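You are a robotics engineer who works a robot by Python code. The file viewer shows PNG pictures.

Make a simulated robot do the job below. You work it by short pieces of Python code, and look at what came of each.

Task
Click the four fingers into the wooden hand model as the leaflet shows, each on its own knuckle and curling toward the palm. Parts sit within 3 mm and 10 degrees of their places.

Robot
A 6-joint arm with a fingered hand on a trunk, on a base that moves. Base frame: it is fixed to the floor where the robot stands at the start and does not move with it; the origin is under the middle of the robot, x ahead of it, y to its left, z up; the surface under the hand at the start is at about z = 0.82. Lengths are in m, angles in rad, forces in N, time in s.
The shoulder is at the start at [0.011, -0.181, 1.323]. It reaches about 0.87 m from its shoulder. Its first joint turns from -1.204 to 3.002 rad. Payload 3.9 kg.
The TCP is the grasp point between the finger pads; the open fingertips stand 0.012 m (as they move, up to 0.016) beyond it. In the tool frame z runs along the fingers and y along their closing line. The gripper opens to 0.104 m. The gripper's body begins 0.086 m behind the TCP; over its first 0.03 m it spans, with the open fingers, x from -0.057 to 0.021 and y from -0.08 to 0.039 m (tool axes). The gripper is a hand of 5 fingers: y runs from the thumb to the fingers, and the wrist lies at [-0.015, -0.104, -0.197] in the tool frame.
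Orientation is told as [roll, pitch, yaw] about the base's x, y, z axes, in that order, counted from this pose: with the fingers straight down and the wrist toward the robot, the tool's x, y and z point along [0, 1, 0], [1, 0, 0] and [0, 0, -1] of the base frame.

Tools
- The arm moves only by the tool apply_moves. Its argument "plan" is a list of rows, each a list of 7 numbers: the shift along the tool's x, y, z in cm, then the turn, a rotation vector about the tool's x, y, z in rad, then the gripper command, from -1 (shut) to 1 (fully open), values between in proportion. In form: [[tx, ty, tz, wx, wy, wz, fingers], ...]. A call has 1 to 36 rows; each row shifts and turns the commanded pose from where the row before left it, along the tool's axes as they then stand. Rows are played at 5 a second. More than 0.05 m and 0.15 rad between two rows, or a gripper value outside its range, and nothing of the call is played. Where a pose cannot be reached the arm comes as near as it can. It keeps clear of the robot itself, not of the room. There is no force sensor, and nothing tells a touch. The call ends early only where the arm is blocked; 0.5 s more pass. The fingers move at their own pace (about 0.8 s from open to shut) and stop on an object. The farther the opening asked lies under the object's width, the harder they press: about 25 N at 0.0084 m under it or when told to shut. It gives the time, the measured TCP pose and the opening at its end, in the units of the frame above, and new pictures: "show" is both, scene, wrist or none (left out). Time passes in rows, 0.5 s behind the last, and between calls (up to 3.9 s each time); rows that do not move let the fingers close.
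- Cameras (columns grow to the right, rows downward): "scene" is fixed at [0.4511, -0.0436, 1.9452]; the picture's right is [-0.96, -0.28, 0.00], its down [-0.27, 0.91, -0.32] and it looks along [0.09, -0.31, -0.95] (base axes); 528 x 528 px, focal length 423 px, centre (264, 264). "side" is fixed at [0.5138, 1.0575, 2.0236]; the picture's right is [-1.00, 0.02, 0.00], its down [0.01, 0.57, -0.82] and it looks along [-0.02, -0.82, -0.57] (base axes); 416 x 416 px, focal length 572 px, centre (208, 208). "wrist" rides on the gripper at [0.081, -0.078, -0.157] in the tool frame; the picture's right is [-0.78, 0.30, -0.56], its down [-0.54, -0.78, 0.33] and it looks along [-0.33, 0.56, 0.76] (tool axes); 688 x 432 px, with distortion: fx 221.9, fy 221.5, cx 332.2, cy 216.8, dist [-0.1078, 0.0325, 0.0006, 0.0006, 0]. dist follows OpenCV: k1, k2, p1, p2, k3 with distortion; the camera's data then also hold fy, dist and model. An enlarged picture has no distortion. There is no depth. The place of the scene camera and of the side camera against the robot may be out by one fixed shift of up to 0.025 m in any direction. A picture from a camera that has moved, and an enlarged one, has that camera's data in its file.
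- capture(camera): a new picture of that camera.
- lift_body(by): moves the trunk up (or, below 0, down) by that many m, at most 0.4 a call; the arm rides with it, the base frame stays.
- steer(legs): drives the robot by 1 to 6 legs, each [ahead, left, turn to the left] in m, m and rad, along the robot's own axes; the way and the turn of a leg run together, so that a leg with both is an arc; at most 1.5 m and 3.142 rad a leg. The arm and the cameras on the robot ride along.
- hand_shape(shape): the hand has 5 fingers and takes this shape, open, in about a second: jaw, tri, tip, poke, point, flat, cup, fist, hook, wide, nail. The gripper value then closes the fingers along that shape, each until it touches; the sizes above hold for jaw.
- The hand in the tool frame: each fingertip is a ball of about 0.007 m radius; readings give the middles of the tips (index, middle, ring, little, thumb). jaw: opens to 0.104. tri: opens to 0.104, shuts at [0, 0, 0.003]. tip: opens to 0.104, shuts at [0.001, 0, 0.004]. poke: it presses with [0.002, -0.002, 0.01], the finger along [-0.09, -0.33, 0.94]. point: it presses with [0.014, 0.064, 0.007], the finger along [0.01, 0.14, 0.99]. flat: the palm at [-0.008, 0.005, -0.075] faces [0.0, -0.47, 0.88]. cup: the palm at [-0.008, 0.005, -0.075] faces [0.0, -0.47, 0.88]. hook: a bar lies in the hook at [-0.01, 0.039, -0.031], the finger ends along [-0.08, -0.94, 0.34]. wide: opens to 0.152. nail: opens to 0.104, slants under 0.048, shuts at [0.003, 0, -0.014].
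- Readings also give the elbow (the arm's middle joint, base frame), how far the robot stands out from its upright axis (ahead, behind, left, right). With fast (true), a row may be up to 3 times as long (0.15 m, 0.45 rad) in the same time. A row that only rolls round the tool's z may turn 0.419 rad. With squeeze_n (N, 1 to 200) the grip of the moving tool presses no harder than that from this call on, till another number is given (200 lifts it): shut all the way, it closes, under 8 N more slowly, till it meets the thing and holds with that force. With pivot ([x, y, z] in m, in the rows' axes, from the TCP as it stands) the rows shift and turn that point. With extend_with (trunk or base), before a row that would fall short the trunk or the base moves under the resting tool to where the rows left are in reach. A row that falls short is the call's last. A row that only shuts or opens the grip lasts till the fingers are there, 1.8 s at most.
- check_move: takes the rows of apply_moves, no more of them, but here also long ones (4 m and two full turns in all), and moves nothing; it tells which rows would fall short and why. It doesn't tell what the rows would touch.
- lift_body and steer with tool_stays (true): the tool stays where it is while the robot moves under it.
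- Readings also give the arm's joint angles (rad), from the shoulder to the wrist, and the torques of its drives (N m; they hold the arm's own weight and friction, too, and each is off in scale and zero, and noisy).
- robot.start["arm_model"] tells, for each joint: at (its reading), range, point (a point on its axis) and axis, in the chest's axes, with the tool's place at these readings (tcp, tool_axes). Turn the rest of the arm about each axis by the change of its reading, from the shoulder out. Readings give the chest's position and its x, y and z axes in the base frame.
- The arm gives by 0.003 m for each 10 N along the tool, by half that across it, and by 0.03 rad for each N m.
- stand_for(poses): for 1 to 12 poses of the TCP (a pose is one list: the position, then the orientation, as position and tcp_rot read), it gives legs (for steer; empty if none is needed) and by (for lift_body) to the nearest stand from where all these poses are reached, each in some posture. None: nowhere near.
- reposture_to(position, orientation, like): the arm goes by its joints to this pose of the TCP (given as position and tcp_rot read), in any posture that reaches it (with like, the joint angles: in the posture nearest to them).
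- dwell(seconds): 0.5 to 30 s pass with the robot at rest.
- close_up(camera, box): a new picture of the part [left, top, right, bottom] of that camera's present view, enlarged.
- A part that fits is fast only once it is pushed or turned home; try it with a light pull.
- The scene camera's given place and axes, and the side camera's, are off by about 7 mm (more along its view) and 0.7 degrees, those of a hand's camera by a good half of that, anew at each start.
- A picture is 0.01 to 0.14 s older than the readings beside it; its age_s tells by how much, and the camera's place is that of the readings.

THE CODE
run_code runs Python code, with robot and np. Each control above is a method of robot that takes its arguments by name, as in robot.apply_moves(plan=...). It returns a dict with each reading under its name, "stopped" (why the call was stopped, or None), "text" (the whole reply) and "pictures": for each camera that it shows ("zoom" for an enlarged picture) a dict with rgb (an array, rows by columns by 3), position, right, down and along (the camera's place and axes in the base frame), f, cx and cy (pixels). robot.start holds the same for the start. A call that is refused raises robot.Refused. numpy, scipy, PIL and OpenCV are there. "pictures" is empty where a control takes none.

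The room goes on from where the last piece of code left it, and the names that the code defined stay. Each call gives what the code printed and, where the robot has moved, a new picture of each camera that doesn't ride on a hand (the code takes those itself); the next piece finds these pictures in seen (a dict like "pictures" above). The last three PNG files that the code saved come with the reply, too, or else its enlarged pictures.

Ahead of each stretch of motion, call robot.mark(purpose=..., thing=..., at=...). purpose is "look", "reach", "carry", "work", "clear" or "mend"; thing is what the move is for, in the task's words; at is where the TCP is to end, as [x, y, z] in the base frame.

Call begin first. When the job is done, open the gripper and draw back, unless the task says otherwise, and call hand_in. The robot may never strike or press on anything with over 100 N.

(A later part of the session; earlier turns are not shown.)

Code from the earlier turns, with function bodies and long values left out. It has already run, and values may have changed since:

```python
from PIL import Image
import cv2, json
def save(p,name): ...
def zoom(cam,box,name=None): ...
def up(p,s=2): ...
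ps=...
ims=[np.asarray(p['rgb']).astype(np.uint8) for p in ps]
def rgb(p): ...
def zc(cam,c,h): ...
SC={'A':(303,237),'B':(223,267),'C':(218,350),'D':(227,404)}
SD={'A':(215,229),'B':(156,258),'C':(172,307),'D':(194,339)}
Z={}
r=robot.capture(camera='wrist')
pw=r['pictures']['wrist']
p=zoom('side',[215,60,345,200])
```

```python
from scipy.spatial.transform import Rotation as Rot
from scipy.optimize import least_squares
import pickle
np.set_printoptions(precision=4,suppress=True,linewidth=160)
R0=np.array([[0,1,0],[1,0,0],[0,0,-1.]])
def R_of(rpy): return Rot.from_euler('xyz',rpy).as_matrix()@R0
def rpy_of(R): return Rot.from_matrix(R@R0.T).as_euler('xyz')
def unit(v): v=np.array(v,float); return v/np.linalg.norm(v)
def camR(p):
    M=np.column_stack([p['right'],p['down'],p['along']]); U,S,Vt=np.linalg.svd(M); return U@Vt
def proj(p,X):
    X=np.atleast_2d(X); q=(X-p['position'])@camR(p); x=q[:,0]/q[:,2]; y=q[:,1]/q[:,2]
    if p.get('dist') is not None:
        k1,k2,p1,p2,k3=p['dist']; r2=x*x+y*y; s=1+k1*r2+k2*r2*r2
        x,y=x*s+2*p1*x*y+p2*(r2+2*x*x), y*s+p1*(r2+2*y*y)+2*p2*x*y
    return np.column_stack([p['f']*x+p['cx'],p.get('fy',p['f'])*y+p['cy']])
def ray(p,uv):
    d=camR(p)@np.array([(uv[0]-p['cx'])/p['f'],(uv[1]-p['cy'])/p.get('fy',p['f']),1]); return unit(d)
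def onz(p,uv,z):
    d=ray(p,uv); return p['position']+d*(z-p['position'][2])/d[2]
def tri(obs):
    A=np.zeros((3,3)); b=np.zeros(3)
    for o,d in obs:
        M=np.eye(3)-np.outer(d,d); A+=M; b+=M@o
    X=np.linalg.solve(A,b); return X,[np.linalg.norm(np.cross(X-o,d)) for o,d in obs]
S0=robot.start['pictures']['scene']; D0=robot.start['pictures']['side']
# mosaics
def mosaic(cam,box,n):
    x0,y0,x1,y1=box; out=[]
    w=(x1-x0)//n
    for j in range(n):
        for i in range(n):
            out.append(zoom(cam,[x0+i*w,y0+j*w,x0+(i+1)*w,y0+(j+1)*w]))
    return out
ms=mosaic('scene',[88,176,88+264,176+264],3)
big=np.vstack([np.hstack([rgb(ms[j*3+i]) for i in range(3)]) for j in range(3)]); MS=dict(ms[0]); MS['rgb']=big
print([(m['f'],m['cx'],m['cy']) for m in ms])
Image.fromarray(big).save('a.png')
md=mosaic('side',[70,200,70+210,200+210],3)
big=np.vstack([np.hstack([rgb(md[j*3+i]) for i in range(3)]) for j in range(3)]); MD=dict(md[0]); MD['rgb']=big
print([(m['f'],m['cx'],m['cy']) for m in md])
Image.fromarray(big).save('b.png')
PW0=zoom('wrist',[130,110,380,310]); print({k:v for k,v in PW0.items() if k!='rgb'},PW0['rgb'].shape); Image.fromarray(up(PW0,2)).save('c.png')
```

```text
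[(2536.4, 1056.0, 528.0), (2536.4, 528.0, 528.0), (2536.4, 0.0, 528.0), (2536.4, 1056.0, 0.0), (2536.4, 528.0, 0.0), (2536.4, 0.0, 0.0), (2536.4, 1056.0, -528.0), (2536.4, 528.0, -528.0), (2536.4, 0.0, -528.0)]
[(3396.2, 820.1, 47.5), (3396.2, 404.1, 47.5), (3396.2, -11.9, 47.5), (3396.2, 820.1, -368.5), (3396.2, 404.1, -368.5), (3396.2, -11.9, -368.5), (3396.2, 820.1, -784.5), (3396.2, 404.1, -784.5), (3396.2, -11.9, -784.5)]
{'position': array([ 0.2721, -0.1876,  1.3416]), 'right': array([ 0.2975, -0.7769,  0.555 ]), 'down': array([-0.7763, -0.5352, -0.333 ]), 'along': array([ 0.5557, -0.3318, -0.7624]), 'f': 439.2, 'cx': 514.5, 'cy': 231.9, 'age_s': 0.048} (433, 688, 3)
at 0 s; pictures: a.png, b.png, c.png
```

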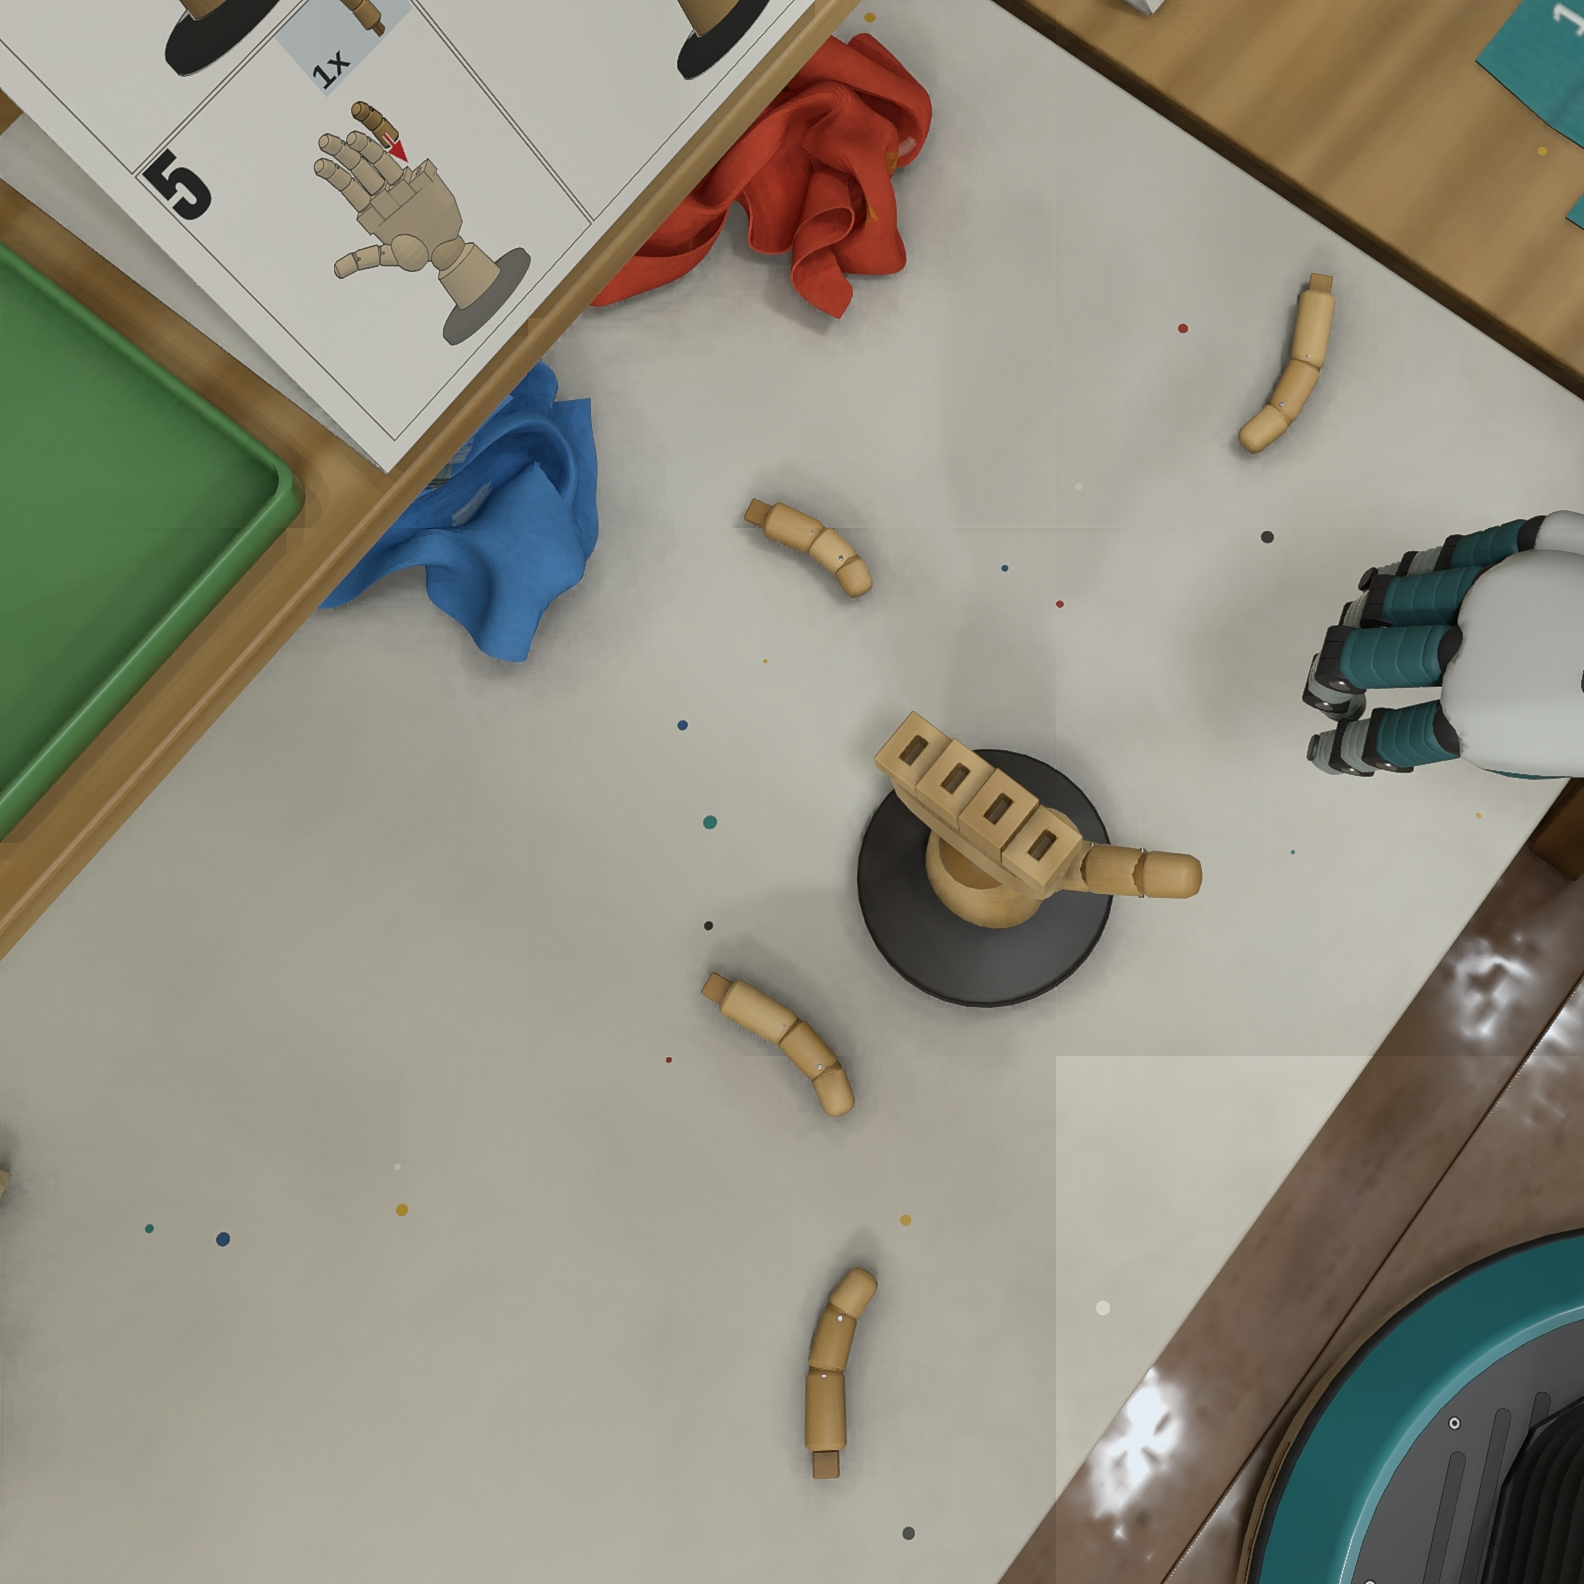

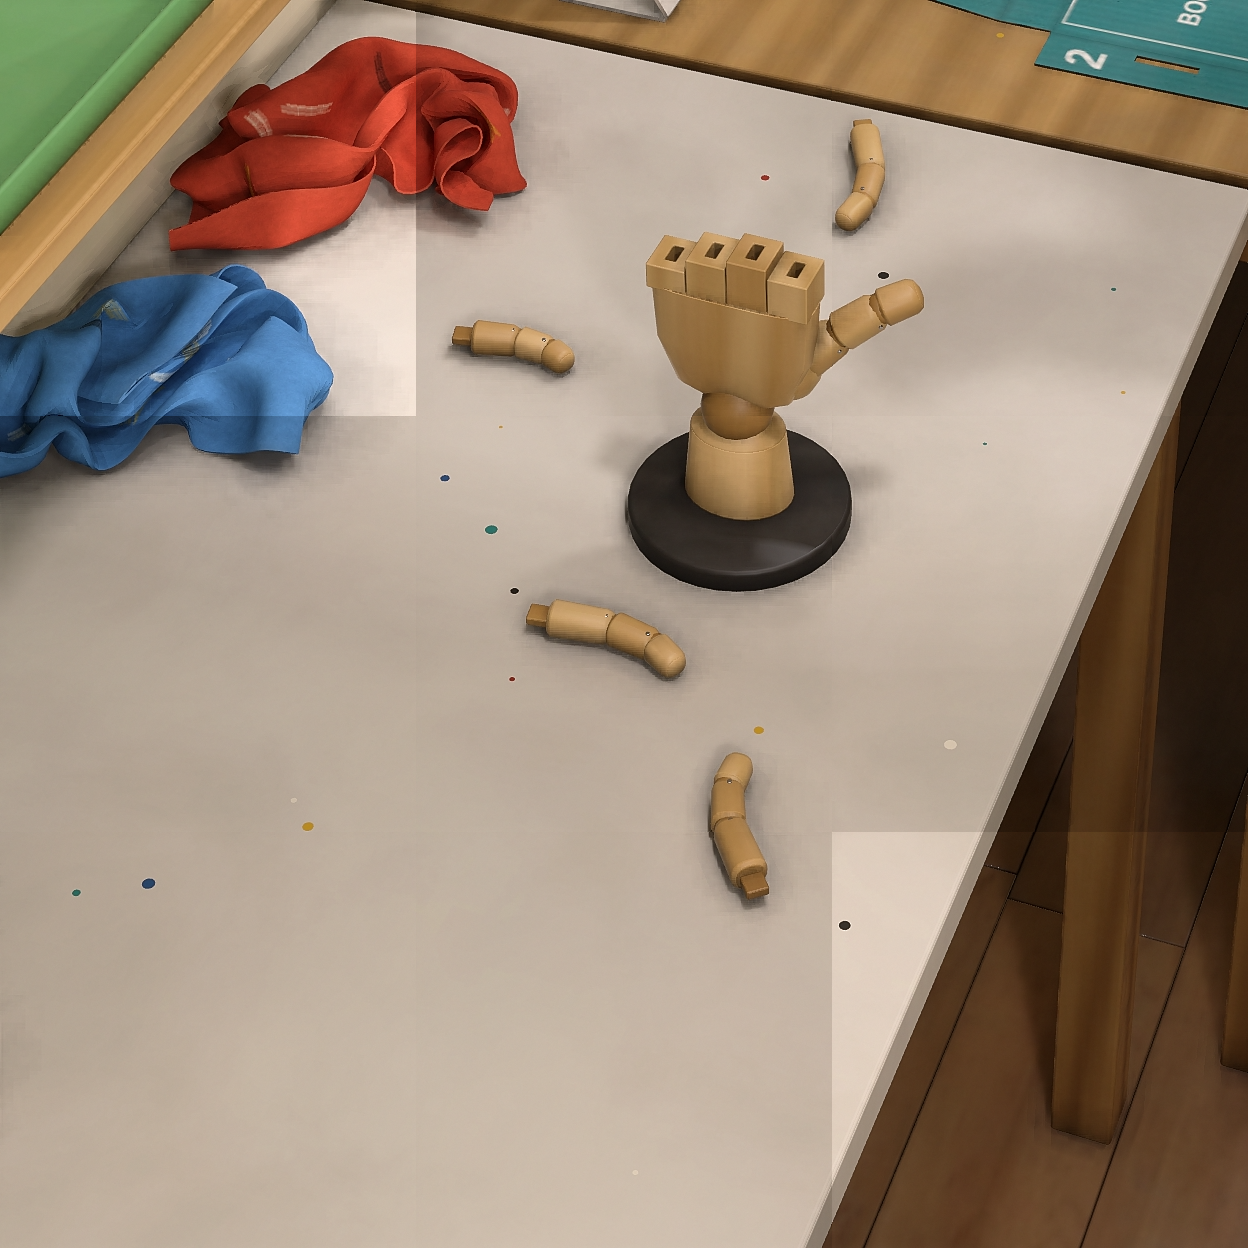

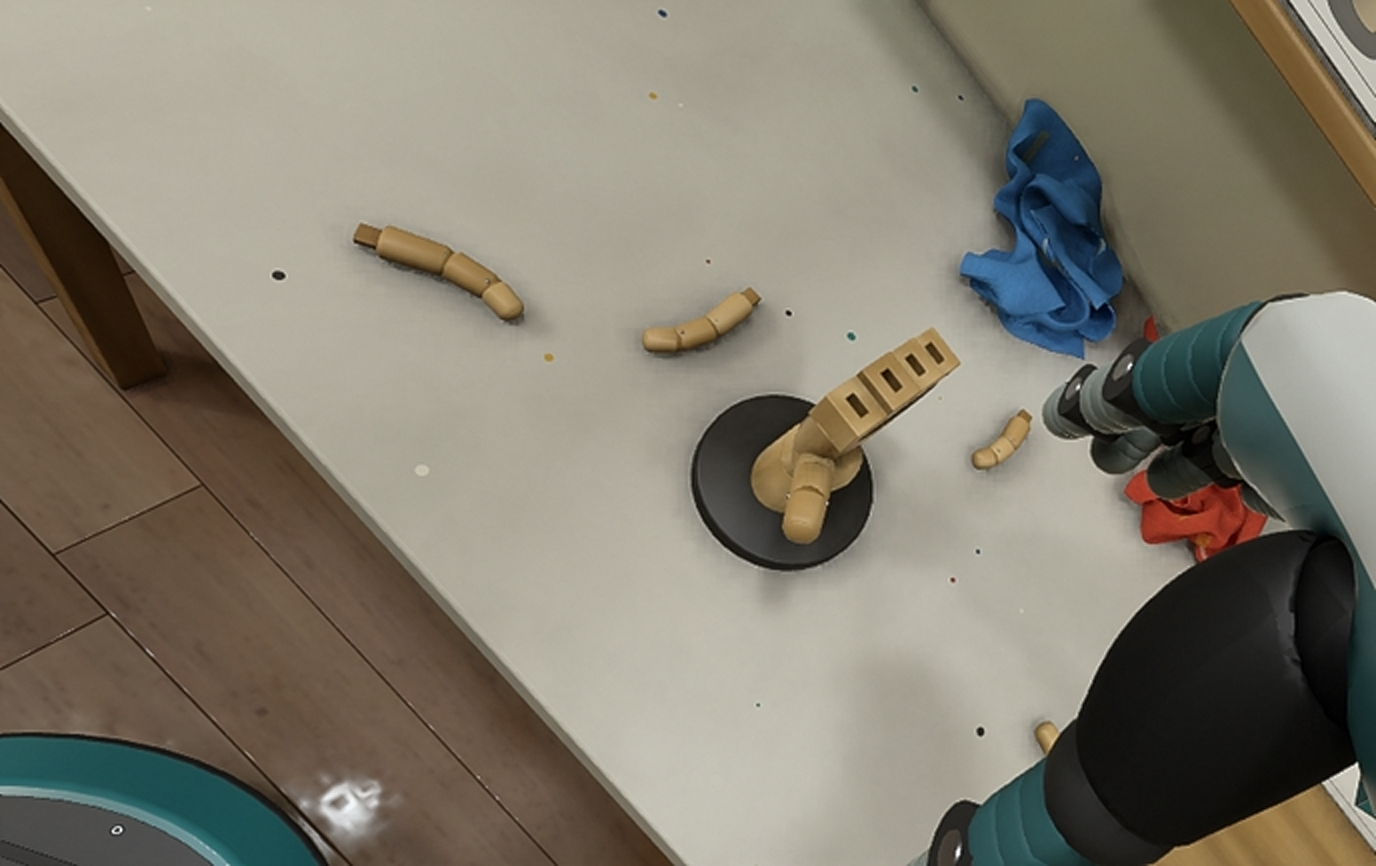

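```python
def blob(img,uv,rad=14,search=0):
    a=img.astype(float); H,W=a.shape[:2]; u,v=uv
    for it in range(3):
        r=rad+(search if it==0 else 0)
        x0,x1,y0,y1=int(u-r),int(u+r)+1,int(v-r),int(v+r)+1
        if x0<0 or y0<0 or x1>W or y1>H: return None
        w=a[y0:y1,x0:x1]
        bg=np.median(w.reshape(-1,3),0)
        d=np.linalg.norm(w-bg,axis=2); ds=cv2.GaussianBlur(d,(0,0),1.0)
        m=ds.max()
        if m<12: return None
        n,lab=cv2.connectedComponents((ds>0.5*m).astype(np.uint8)); k=lab[np.unravel_index(ds.argmax(),ds.shape)]
        mask=cv2.dilate((lab==k).astype(np.uint8),np.ones((3,3)))>0
        wt=np.clip((ds-0.3*m)/(0.4*m),0,1)*mask
        yy,xx=np.mgrid[y0:y1,x0:x1]
        u,v=(wt*xx).sum()/wt.sum()+.5,(wt*yy).sum()/wt.sum()+.5
    return np.array([u,v]),wt.sum(),m
sp={ # scene mosaic, side mosaic, wrist x2
'r1':((1183,328),(765,178),None),'k1':((1267,537),(883,275),(980,732)),'b1':((1005,568),None,(978,551)),'r2':((1060,604),None,(953,580)),
'y1':((765,661),(501,427),(940,398)),'b2':((682,725),(445,478),None),'g1':((710,822),(491,530),(851,336)),'k2':((709,926),(514,591),(789,313)),
'r3':((669,1060),(512,679),(708,261)),'y2':((906,1220),(759,730),(549,357)),'w1':((1103,1308),(950,745),(422,470)),'k3':((909,1533),(845,925),(279,275)),
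'y3':((402,1210),(308,827),(653,96)),'w2':((397,1167),(294,800),(681,105)),'b3':((223,1239),(148,884),(662,13)),'g2':((149,1228),(76,893),None),
'g3':((1293,852),(985,444),(758,705)),'y4':((1479,816),(1123,392),None),'w3':((1079,486),None,(1021,610)),'g4':(None,(1113,289),None),'y5':((1542,151),(1000,35),None)}
def ncoord(p,uv): return np.array([(uv[0]-p['cx'])/p['f'],(uv[1]-p['cy'])/p['f']])
def zoom_dir(cam,base,xy,h):
    # zoom around normalised coordinate xy
    X=base['position']+camR(base)@np.array([xy[0],xy[1],1.]); uv=proj(base,X)[0]
    W,H={'scene':(528,528),'side':(416,416),'wrist':(688,432)}[cam]
    hx=h*W/H if cam=='wrist' else h
    x0=int(round(np.clip(uv[0]-hx,0,W-2*hx))); y0=int(round(np.clip(uv[1]-h,0,H-2*h)))
    return zoom(cam,[x0,y0,x0+int(2*hx),y0+2*h])
OBS=[]  # (view,name,xy,sigma)
for k,(a,b,c) in sp.items():
    for cam,base,M,uv,s in (('scene',S0,MS,a,1),('side',D0,MD,b,1),('wrist',pw,PW0,c,2)):
        if uv is None: continue
        xy=ncoord(M,np.array(uv)/s)
        p=zoom_dir(cam,base,xy,{'scene':33,'side':26,'wrist':27}[cam])
        o=blob(rgb(p),(xy[0]*p['f']+p['cx'],xy[1]*p['f']+p['cy']),rad=16,search=4)
        if o is None: print('miss',k,cam); continue
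        xy2=ncoord(p,o[0]); OBS.append((cam if cam!='wrist' else 'w0',k,xy2,0.3/p['f']))
        print(k,cam,((xy2-xy)*p['f']).round(1),round(o[1]),round(o[2]),p['f'])
```

```text
r1 scene [0.1 0.6] 137 168 3381.9
r1 side [ 0.2 -0.3] 64 193 4571.8
k1 scene [0.6 0.1] 227 194 3381.9
k1 side [0.7 0.5] 109 246 4571.8
k1 wrist [ 1.1 -0.2] 233 213 1705.7
b1 scene [-0.1  0.3] 65 169 3381.9
b1 wrist [-0.1  1. ] 56 200 1756.5
r2 scene [-0.1  0.3] 76 170 3381.9
r2 wrist [-0.5 -0.3] 69 180 1749.9
y1 scene [0.4 0.4] 24 115 3381.9
y1 side [-0.2 -0.1] 15 107 4571.8
y1 wrist [-24.1 -14.8] 229 205 1753.9
b2 scene [0.9 0.5] 149 176 3381.9
b2 side [-0.   0.4] 83 204 4571.8
g1 scene [0.1 0.5] 271 149 3381.9
g1 side [ 0.4 -0.4] 152 178 4571.8
g1 wrist [0.9 0.7] 198 170 1726.1
k2 scene [-0.5 -0.3] 118 198 3381.9
k2 side [ 0.8 -0.1] 68 240 4571.8
k2 wrist [-1.1  0.5] 91 216 1706.5
r3 scene [-0.2 -0. ] 54 162 3381.9
r3 side [0.2 0.2] 33 190 4571.8
r3 wrist [0.7 0.5] 41 170 1666.4
y2 scene [-0.2  0.2] 173 89 3381.9
y2 side [-0.3  0.3] 102 125 4571.8
y2 wrist [-0.4  0.6] 181 117 1609.0
w1 scene [-0.  -0.2] 287 48 3381.9
w1 side [ 0.6 -0.4] 170 45 4571.8
w1 wrist [-0.5  0. ] 383 39 1561.6
k3 scene [-0.4  0.5] 241 163 3381.9
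k3 side [-0.4  0.6] 151 250 4571.8
k3 wrist [-1.   0.6] 287 221 1502.1
y3 scene [-0.1  0. ] 205 111 3381.9
y3 side [-0.1 -0.6] 134 127 4571.8
y3 wrist [-0.1 -0.4] 118 119 1572.8
w2 scene [0.5 0.1] 67 29 3381.9
w2 side [-0.2  0.3] 44 31 4571.8
w2 wrist [-0.5  0.1] 39 29 1581.4
b3 scene [0.2 0.4] 285 154 3381.9
b3 side [ 0.8 -0.6] 196 182 4571.8
b3 wrist [1. 0.] 136 170 1533.9
g2 scene [0.6 1.1] 113 138 3381.9
g2 side [ 0.6 -0.3] 77 161 4571.8
g3 scene [-0.1  0.1] 26 135 3381.9
g3 side [-0.2 -0.2] 15 161 4571.8
g3 wrist [ 0.9 -0.1] 38 151 1666.4
y4 scene [-0.5 -0.4] 38 91 3381.9
y4 side [0.3 0.6] 21 106 4571.8
w3 scene [-0.3  0.7] 65 23 3381.9
w3 wrist [1.  1.4] 56 27 1750.4
g4 side [0.9 0.4] 22 150 4571.8
y5 scene [0.5 0. ] 106 48 3381.9
y5 side [ 10.3 -20.2] 291 163 4571.8
at 0 s; pictures: 095_zoom.png, 096_zoom.png, 097_zoom.png
```

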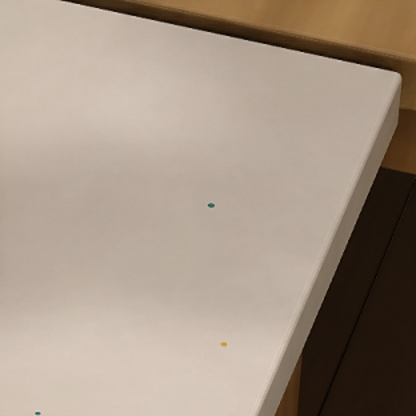

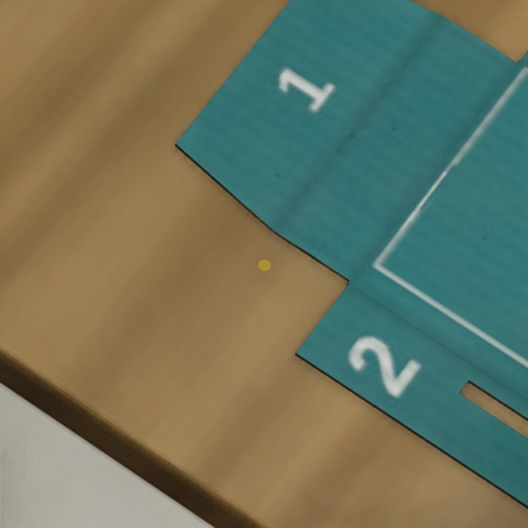

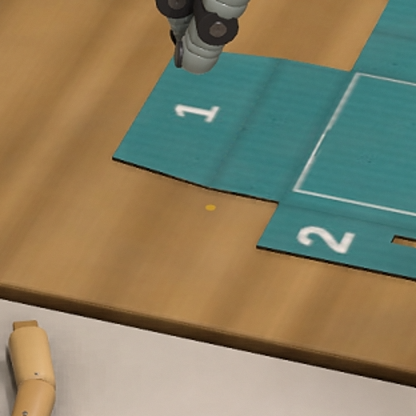

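```python
OBS=[o for o in OBS if not (o[1]=='y5' or (o[1]=='y1' and o[0]=='w0'))]
OBS=[o for o in OBS if o[1]!='g4']
VIEWS={'w0':dict(pos=pw['position'].copy(),R=camR(pw))}
FREE={}  # free 3d landmarks
CAL={}
def cam_fixed(name,x):
    base=S0 if name=='scene' else D0; i=0 if name=='scene' else 6
    return base['position']+x[i:i+3]+x[12:15], Rot.from_rotvec(x[i+3:i+6]).as_matrix()@camR(base)
def cam_wrist(pos,R,x):
    return pos+R@x[15:18], R@Rot.from_rotvec(x[18:21]).as_matrix()
def BA(verbose=True,sp=0.0004,sr=0.0012):
    names=sorted({o[1] for o in OBS if o[1] not in FREE}); fn=sorted(k for k in FREE if any(o[1]==k for o in OBS)); vs=sorted(VIEWS)
    x0=np.zeros(22+6*len(vs)+2*len(names)+3*len(fn)); x0[21]=0.82; ov=22; op=22+6*len(vs); of=op+2*len(names)
    if 'x' in CAL: x0[:22]=CAL['x'][:22]
    for i,n in enumerate(names):
        if n in CAL.get('P',{}): x0[op+2*i:op+2*i+2]=CAL['P'][n][:2]; continue
        o=[o for o in OBS if o[1]==n][0]
        c,R=cam_fixed(o[0],x0) if o[0] in('scene','side') else cam_wrist(VIEWS[o[0]]['pos'],VIEWS[o[0]]['R'],x0)
        d=R@np.r_[o[2],1]; x0[op+2*i:op+2*i+2]=(c+d*(x0[21]-c[2])/d[2])[:2]
    for i,n in enumerate(fn): x0[of+3*i:of+3*i+3]=FREE[n]
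    def unpack(x):
        cams={c:cam_fixed(c,x) for c in('scene','side')}
        for i,v in enumerate(vs):
            c,R=cam_wrist(VIEWS[v]['pos'],VIEWS[v]['R'],x); e=x[ov+6*i:ov+6*i+6]
            cams[v]=(c+e[:3],Rot.from_rotvec(e[3:]).as_matrix()@R)
        P={n:np.r_[x[op+2*i:op+2*i+2],x[21]] for i,n in enumerate(names)}
        P.update({n:x[of+3*i:of+3*i+3] for i,n in enumerate(fn)})
        return cams,P
    def res(x):
        cams,P=unpack(x); r=[]
        for v,n,xy,s in OBS:
            c,R=cams[v]; q=(P[n]-c)@R; r.append((q[:2]/q[2]-xy)/s)
        r=list(np.concatenate(r))
        r+=list(x[0:3]/0.006)+list(x[3:6]/0.008)+list(x[6:9]/0.006)+list(x[9:12]/0.008)+list(x[12:15]/0.012)+list(x[15:18]/0.003)+list(x[18:21]/0.005)+[(x[21]-0.82)/0.01]
        for i in range(len(vs)): r+=list(x[ov+6*i:ov+6*i+3]/sp)+list(x[ov+6*i+3:ov+6*i+6]/sr)
        for f in CAL.get('extra',[]): r+=list(f(x,cams,P))
        return np.array(r)
    s=least_squares(res,x0,x_scale=0.001,loss='soft_l1',f_scale=2)
    cams,P=unpack(s.x); CAL.update(x=s.x,cams=cams,P=P,zt=s.x[21])
    for n in fn: FREE[n]=P[n]
    r=res(s.x); C=np.linalg.pinv(s.jac.T@s.jac); sd=np.sqrt(np.diag(C))
    if verbose:
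        print('rms',np.sqrt(np.mean(r[:2*len(OBS)]**2)),'table',s.x[21],sd[21])
        print('scene',s.x[0:3]+s.x[12:15],s.x[3:6],'side',s.x[6:9]+s.x[12:15],s.x[9:12]); print('wrist',s.x[15:21],sd[15:21]); print('pt sd',sd[op:op+2])
        for i,v in enumerate(vs): print(v,s.x[ov+6*i:ov+6*i+6])
        for o,e in zip(OBS,r[:2*len(OBS)].reshape(-1,2)):
            if np.linalg.norm(e)>3.5: print('big',o[0],o[1],e)
BA()
def fix(p,view=None):
    q=dict(p)
    if view is None:
        if np.allclose(p['position'],S0['position'],atol=2e-3): view='scene'
        elif np.allclose(p['position'],D0['position'],atol=2e-3): view='side'
        else:
            for v in VIEWS:
                if np.allclose(p['position'],VIEWS[v]['pos'],atol=1e-4): view=v
    c,R=CAL['cams'][view] if view in CAL['cams'] else cam_wrist(p['position'],camR(p),CAL['x'])
    q['position']=c; q['right'],q['down'],q['along']=R.T; return q
def T2(*pairs):
    return tri([(fix(p)['position'],ray(fix(p),uv)) for p,uv in pairs])
print(CAL['P'])
for n,a,b in (('little',(915,750),(675,253)),('ring',(956,777),(714,250)),('mid',(998,808),(755,252)),('idx',(1043,845),(796,270)),('thumbtip',(1190,875),(912,293))):
    print(n,T2((MS,a),(MD,b)))
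for n,a,b in (('A1',(1307,356),(871,159)),('A2',(1282,404),(862,188)),('B1',(812,532),(513,329)),('B2',(841,557),(543,339)),('C1',(783,1026),(606,615)),('C2',(819,1067),(647,633)),('D1',(823,1376),(730,819)),('D2',(840,1318),(729,781))):
    print(n,T2((MS,a),(MD,b)))
Image.fromarray(rgb(zoom('scene',[300,260,350,310]))).save('a.png')
```

```text
rms 0.2826274957236767 table 0.816400480027155 0.0044211632678977245
scene [-0.0046 -0.0123  0.0111] [-0.0033  0.0035 -0.0043] side [-0.002  -0.0125  0.0084] [ 0.006  -0.0018  0.0044]
wrist [-0.0005 -0.0004  0.      0.0029  0.0029 -0.0005] [0.0029 0.0029 0.0029 0.0023 0.0019 0.0028]
pt sd [0.0036 0.0036]
w0 [ 0.      0.     -0.     -0.0001 -0.0002  0.0001]
{'b1': array([ 0.5677, -0.4038,  0.8164]), 'b2': array([ 0.6888, -0.289 ,  0.8164]), 'b3': array([ 0.8053, -0.0165,  0.8164]), 'g1': array([ 0.662 , -0.2493,  0.8164]), 'g2': array([ 0.8376, -0.0117,  0.8164]), 'g3': array([ 0.4031, -0.3106,  0.8164]), 'k1': array([ 0.4525, -0.4537,  0.8164]), 'k2': array([ 0.6474, -0.2043,  0.8164]), 'k3': array([0.4852, 0.0139, 0.8164]), 'r1': array([ 0.5193, -0.5461,  0.8164]), 'r2': array([ 0.5378, -0.3941,  0.8164]), 'r3': array([ 0.6452, -0.1429,  0.8164]), 'w1': array([ 0.4319, -0.0956,  0.8164]), 'w2': array([ 0.7439, -0.0661,  0.8164]), 'w3': array([ 0.5455, -0.453 ,  0.8164]), 'y1': array([ 0.6618, -0.3289,  0.8164]), 'y2': array([ 0.524 , -0.1067,  0.8164]), 'y3': array([ 0.7354, -0.0496,  0.8164]), 'y4': array([ 0.3257, -0.3506,  0.8164])}
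little (array([ 0.563 , -0.2718,  0.9798]), [np.float64(0.00016178175538402467), np.float64(0.00016178175538397453)])
ring (array([ 0.5435, -0.2642,  0.9874]), [np.float64(0.00013791152475819548), np.float64(0.00013791152475811327)])
mid (array([ 0.5235, -0.2559,  0.9925]), [np.float64(0.00014023923795224044), np.float64(0.00014023923795236046)])
idx (array([ 0.5033, -0.248 ,  0.9873]), [np.float64(0.00012650002920340145), np.float64(0.00012650002920315602)])
thumbtip (array([ 0.4458, -0.2573,  0.9643]), [np.float64(0.00031516958422552366), np.float64(0.000315169584225414)])
A1 (array([ 0.4573, -0.542 ,  0.8325]), [np.float64(0.0001562838947789206), np.float64(0.00015628389477891574)])
A2 (array([ 0.4629, -0.515 ,  0.8319]), [np.float64(0.00019658059005356655), np.float64(0.00019658059005369627)])
B1 (array([ 0.6577, -0.3906,  0.8329]), [np.float64(0.00021861056618215164), np.float64(0.0002186105661821998)])
B2 (array([ 0.641 , -0.383 ,  0.8319]), [np.float64(0.00013255963578762578), np.float64(0.00013255963578752783)])
C1 (array([ 0.5992, -0.1695,  0.8329]), [np.float64(0.00013512202708208944), np.float64(0.00013512202708224465)])
C2 (array([ 0.5786, -0.1571,  0.8325]), [np.float64(0.00011428533993820489), np.float64(0.00011428533993821861)])
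D1 (array([ 0.5374, -0.0358,  0.8328]), [np.float64(9.851734279937613e-05), np.float64(9.85173427993819e-05)])
D2 (array([ 0.5379, -0.06  ,  0.832 ]), [np.float64(3.9332980059858e-05), np.float64(3.933298005977799e-05)])
at 0 s; pictures: a.png
```

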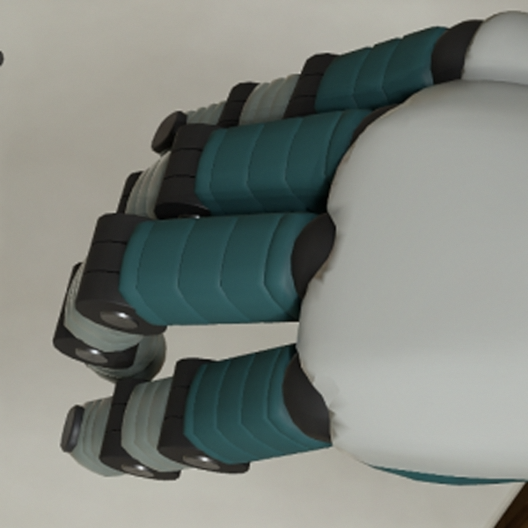

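```python
def ortho(p,O,ex,ey,hx,hy,s=10,view=None,grid=5):
    # plane view, s px per mm; picture right=ex, up=ey
    q=fix(p,view); xs=(np.arange(2*hx*s)+.5)/s-hx; ys=hy-(np.arange(2*hy*s)+.5)/s
    X,Y=np.meshgrid(xs,ys); P=O+1e-3*(X.reshape(-1,1)*ex+Y.reshape(-1,1)*ey)
    uv=proj(q,P)-.5
    im=cv2.remap(rgb(p),uv[:,0].reshape(X.shape).astype(np.float32),uv[:,1].reshape(X.shape).astype(np.float32),cv2.INTER_CUBIC)
    if grid:
        ov=im.copy()
        for g in range(-hx//grid*grid,hx+1,grid): cv2.line(ov,(int((g+hx)*s),0),(int((g+hx)*s),im.shape[0]),(255,0,0) if g==0 else (0,0,255),1)
        for g in range(-hy//grid*grid,hy+1,grid): cv2.line(ov,(0,int((hy-g)*s)),(im.shape[1],int((hy-g)*s)),(255,0,0) if g==0 else (0,0,255),1)
        im=cv2.addWeighted(im,.7,ov,.3,0)
    return im
EZ=np.array([0,0,1.]); zt=CAL['zt']
ten={'A':((327,82),(326,115),(300,243)),'B':((671,188),(706,204),(796,236)),'C':((119,667-528),(156,688-528),(271,755-528)),'D':((777-528,1011-528),(776-528,957-528),(772-528,808-528))}
ten['B']=tuple((u-528,v) for u,v in ten['B'])
F={}
ims=[]
for k in 'ABCD':
    p=fix(Z['sc'+k]); e=onz(p,ten[k][0],zt+0.0113); pin=onz(p,ten[k][2],zt+0.0165)
    a=pin-e; a[2]=0; a=unit(a); O=e+a*0.012; O[2]=zt+0.0085
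    F[k]=dict(O=O,a=a)
    ims.append(ortho(Z['sc'+k],O+a*0.035+np.cross(a,EZ)*0.005,a,np.cross(EZ,a),50,20,s=10)); print(k,O,a)
Image.fromarray(np.vstack(ims)).save('a.png')
Z['scK']=zoom('scene',[230,290,274,334]); Z['sdK']=zoom('side',[176,228,212,264])
Image.fromarray(up(Z['scK'],2)).save('b.png'); Image.fromarray(up(Z['sdK'],2.5)).save('c.png')
```

```text
A [ 0.4602 -0.5754  0.8249] [-0.094   0.9956  0.    ]
B [ 0.6785 -0.3936  0.8249] [-0.9902  0.1399  0.    ]
C [ 0.6263 -0.1764  0.8249] [-0.9719  0.2355  0.    ]
D [ 0.528  -0.0093  0.8249] [ 0.3218 -0.9468  0.    ]
at 0 s; pictures: a.png, b.png, c.png
```

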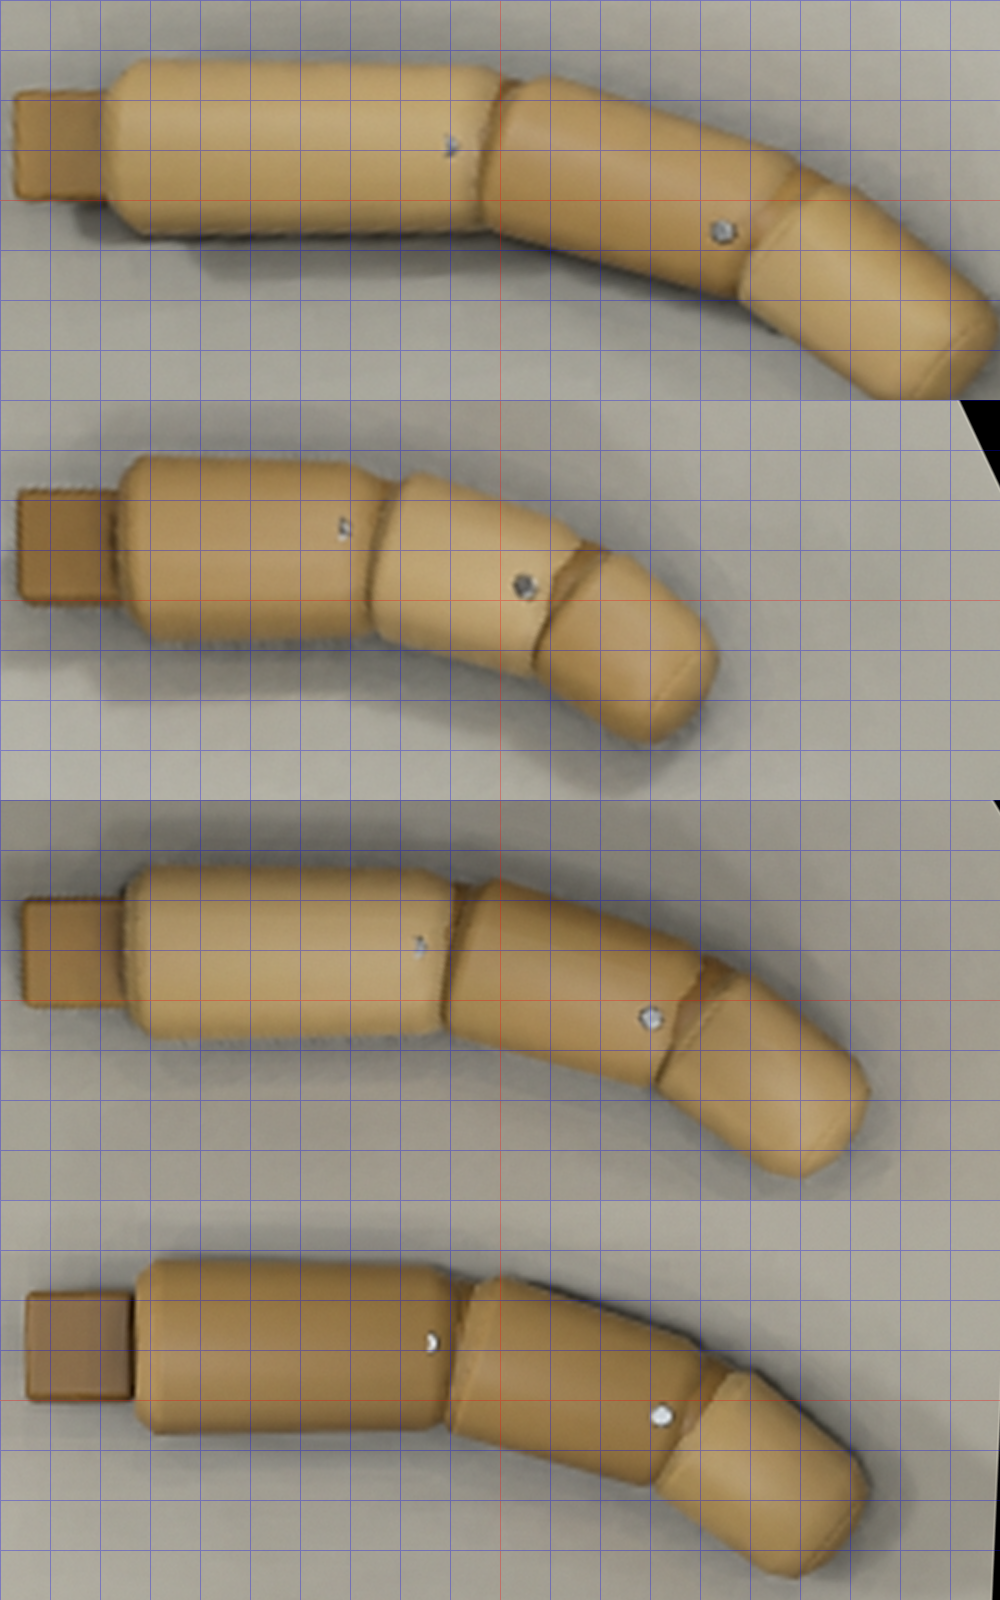

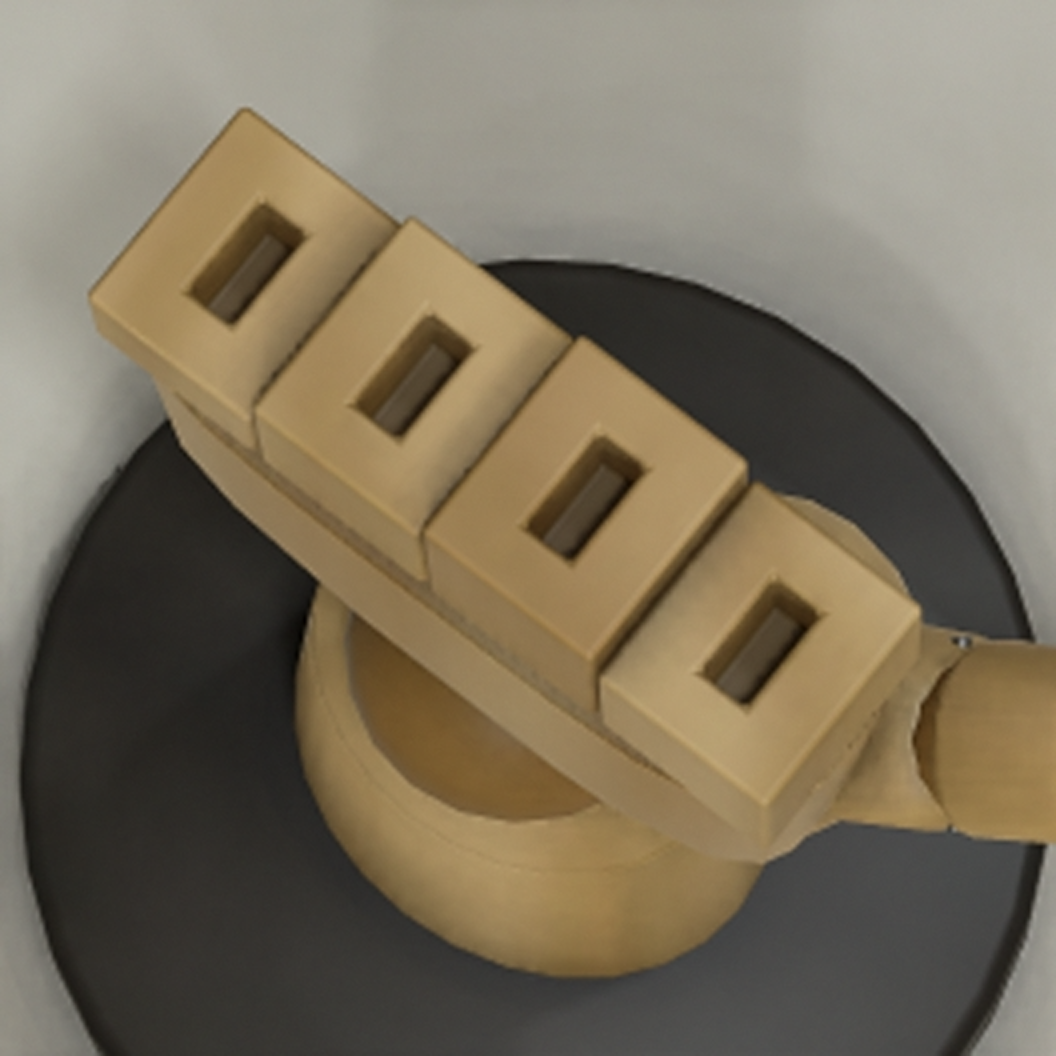

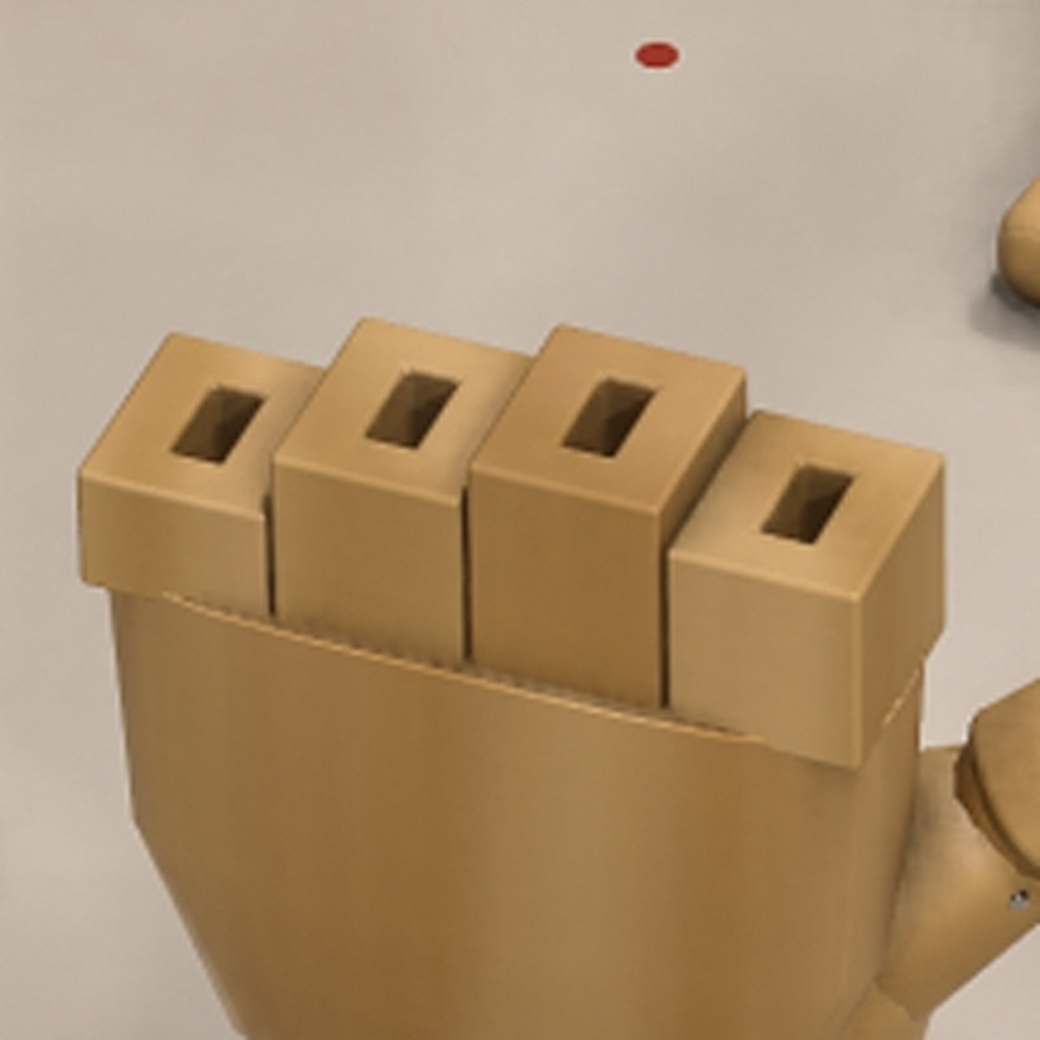

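```python
def flat(p,ang,s=1.5):
    a=up(p,s); h,w=a.shape[:2]; return cv2.warpAffine(a,cv2.getRotationMatrix2D((w/2,h/2),ang,1),(w,h))
ims=[flat(zc('scene',c,16),-35,1) for c in ((140,80),(181,43),(218,8+8),(145,183))]
ims2=[flat(zc('scene',c,16),-35,1) for c in ((138,112),(178,73),(219,37),(192,155))]
Image.fromarray(np.vstack([np.hstack(ims[:3]),np.hstack(ims2[:3])])).save('a.png')
q=[zoom('wrist',b) for b in ([470,105,510,130],[520,60,560,85],[572,155,612,180],[480,195,530,227])]
print([a['rgb'].shape for a in q])
Image.fromarray(np.vstack([np.hstack([cv2.resize(rgb(a),(688,432)) for a in q[:2]]),np.hstack([cv2.resize(rgb(a),(688,432)) for a in q[2:]])])).save('b.png')
Image.fromarray(np.hstack([flat(zc('scene',(192,157),18),-38,1.5),flat(zc('scene',(246,113),22),-38,1.5)])).save('c.png')
```

```text
[(433, 688, 3), (433, 688, 3), (433, 688, 3), (433, 688, 3)]
at 0 s; pictures: a.png, b.png, c.png
```

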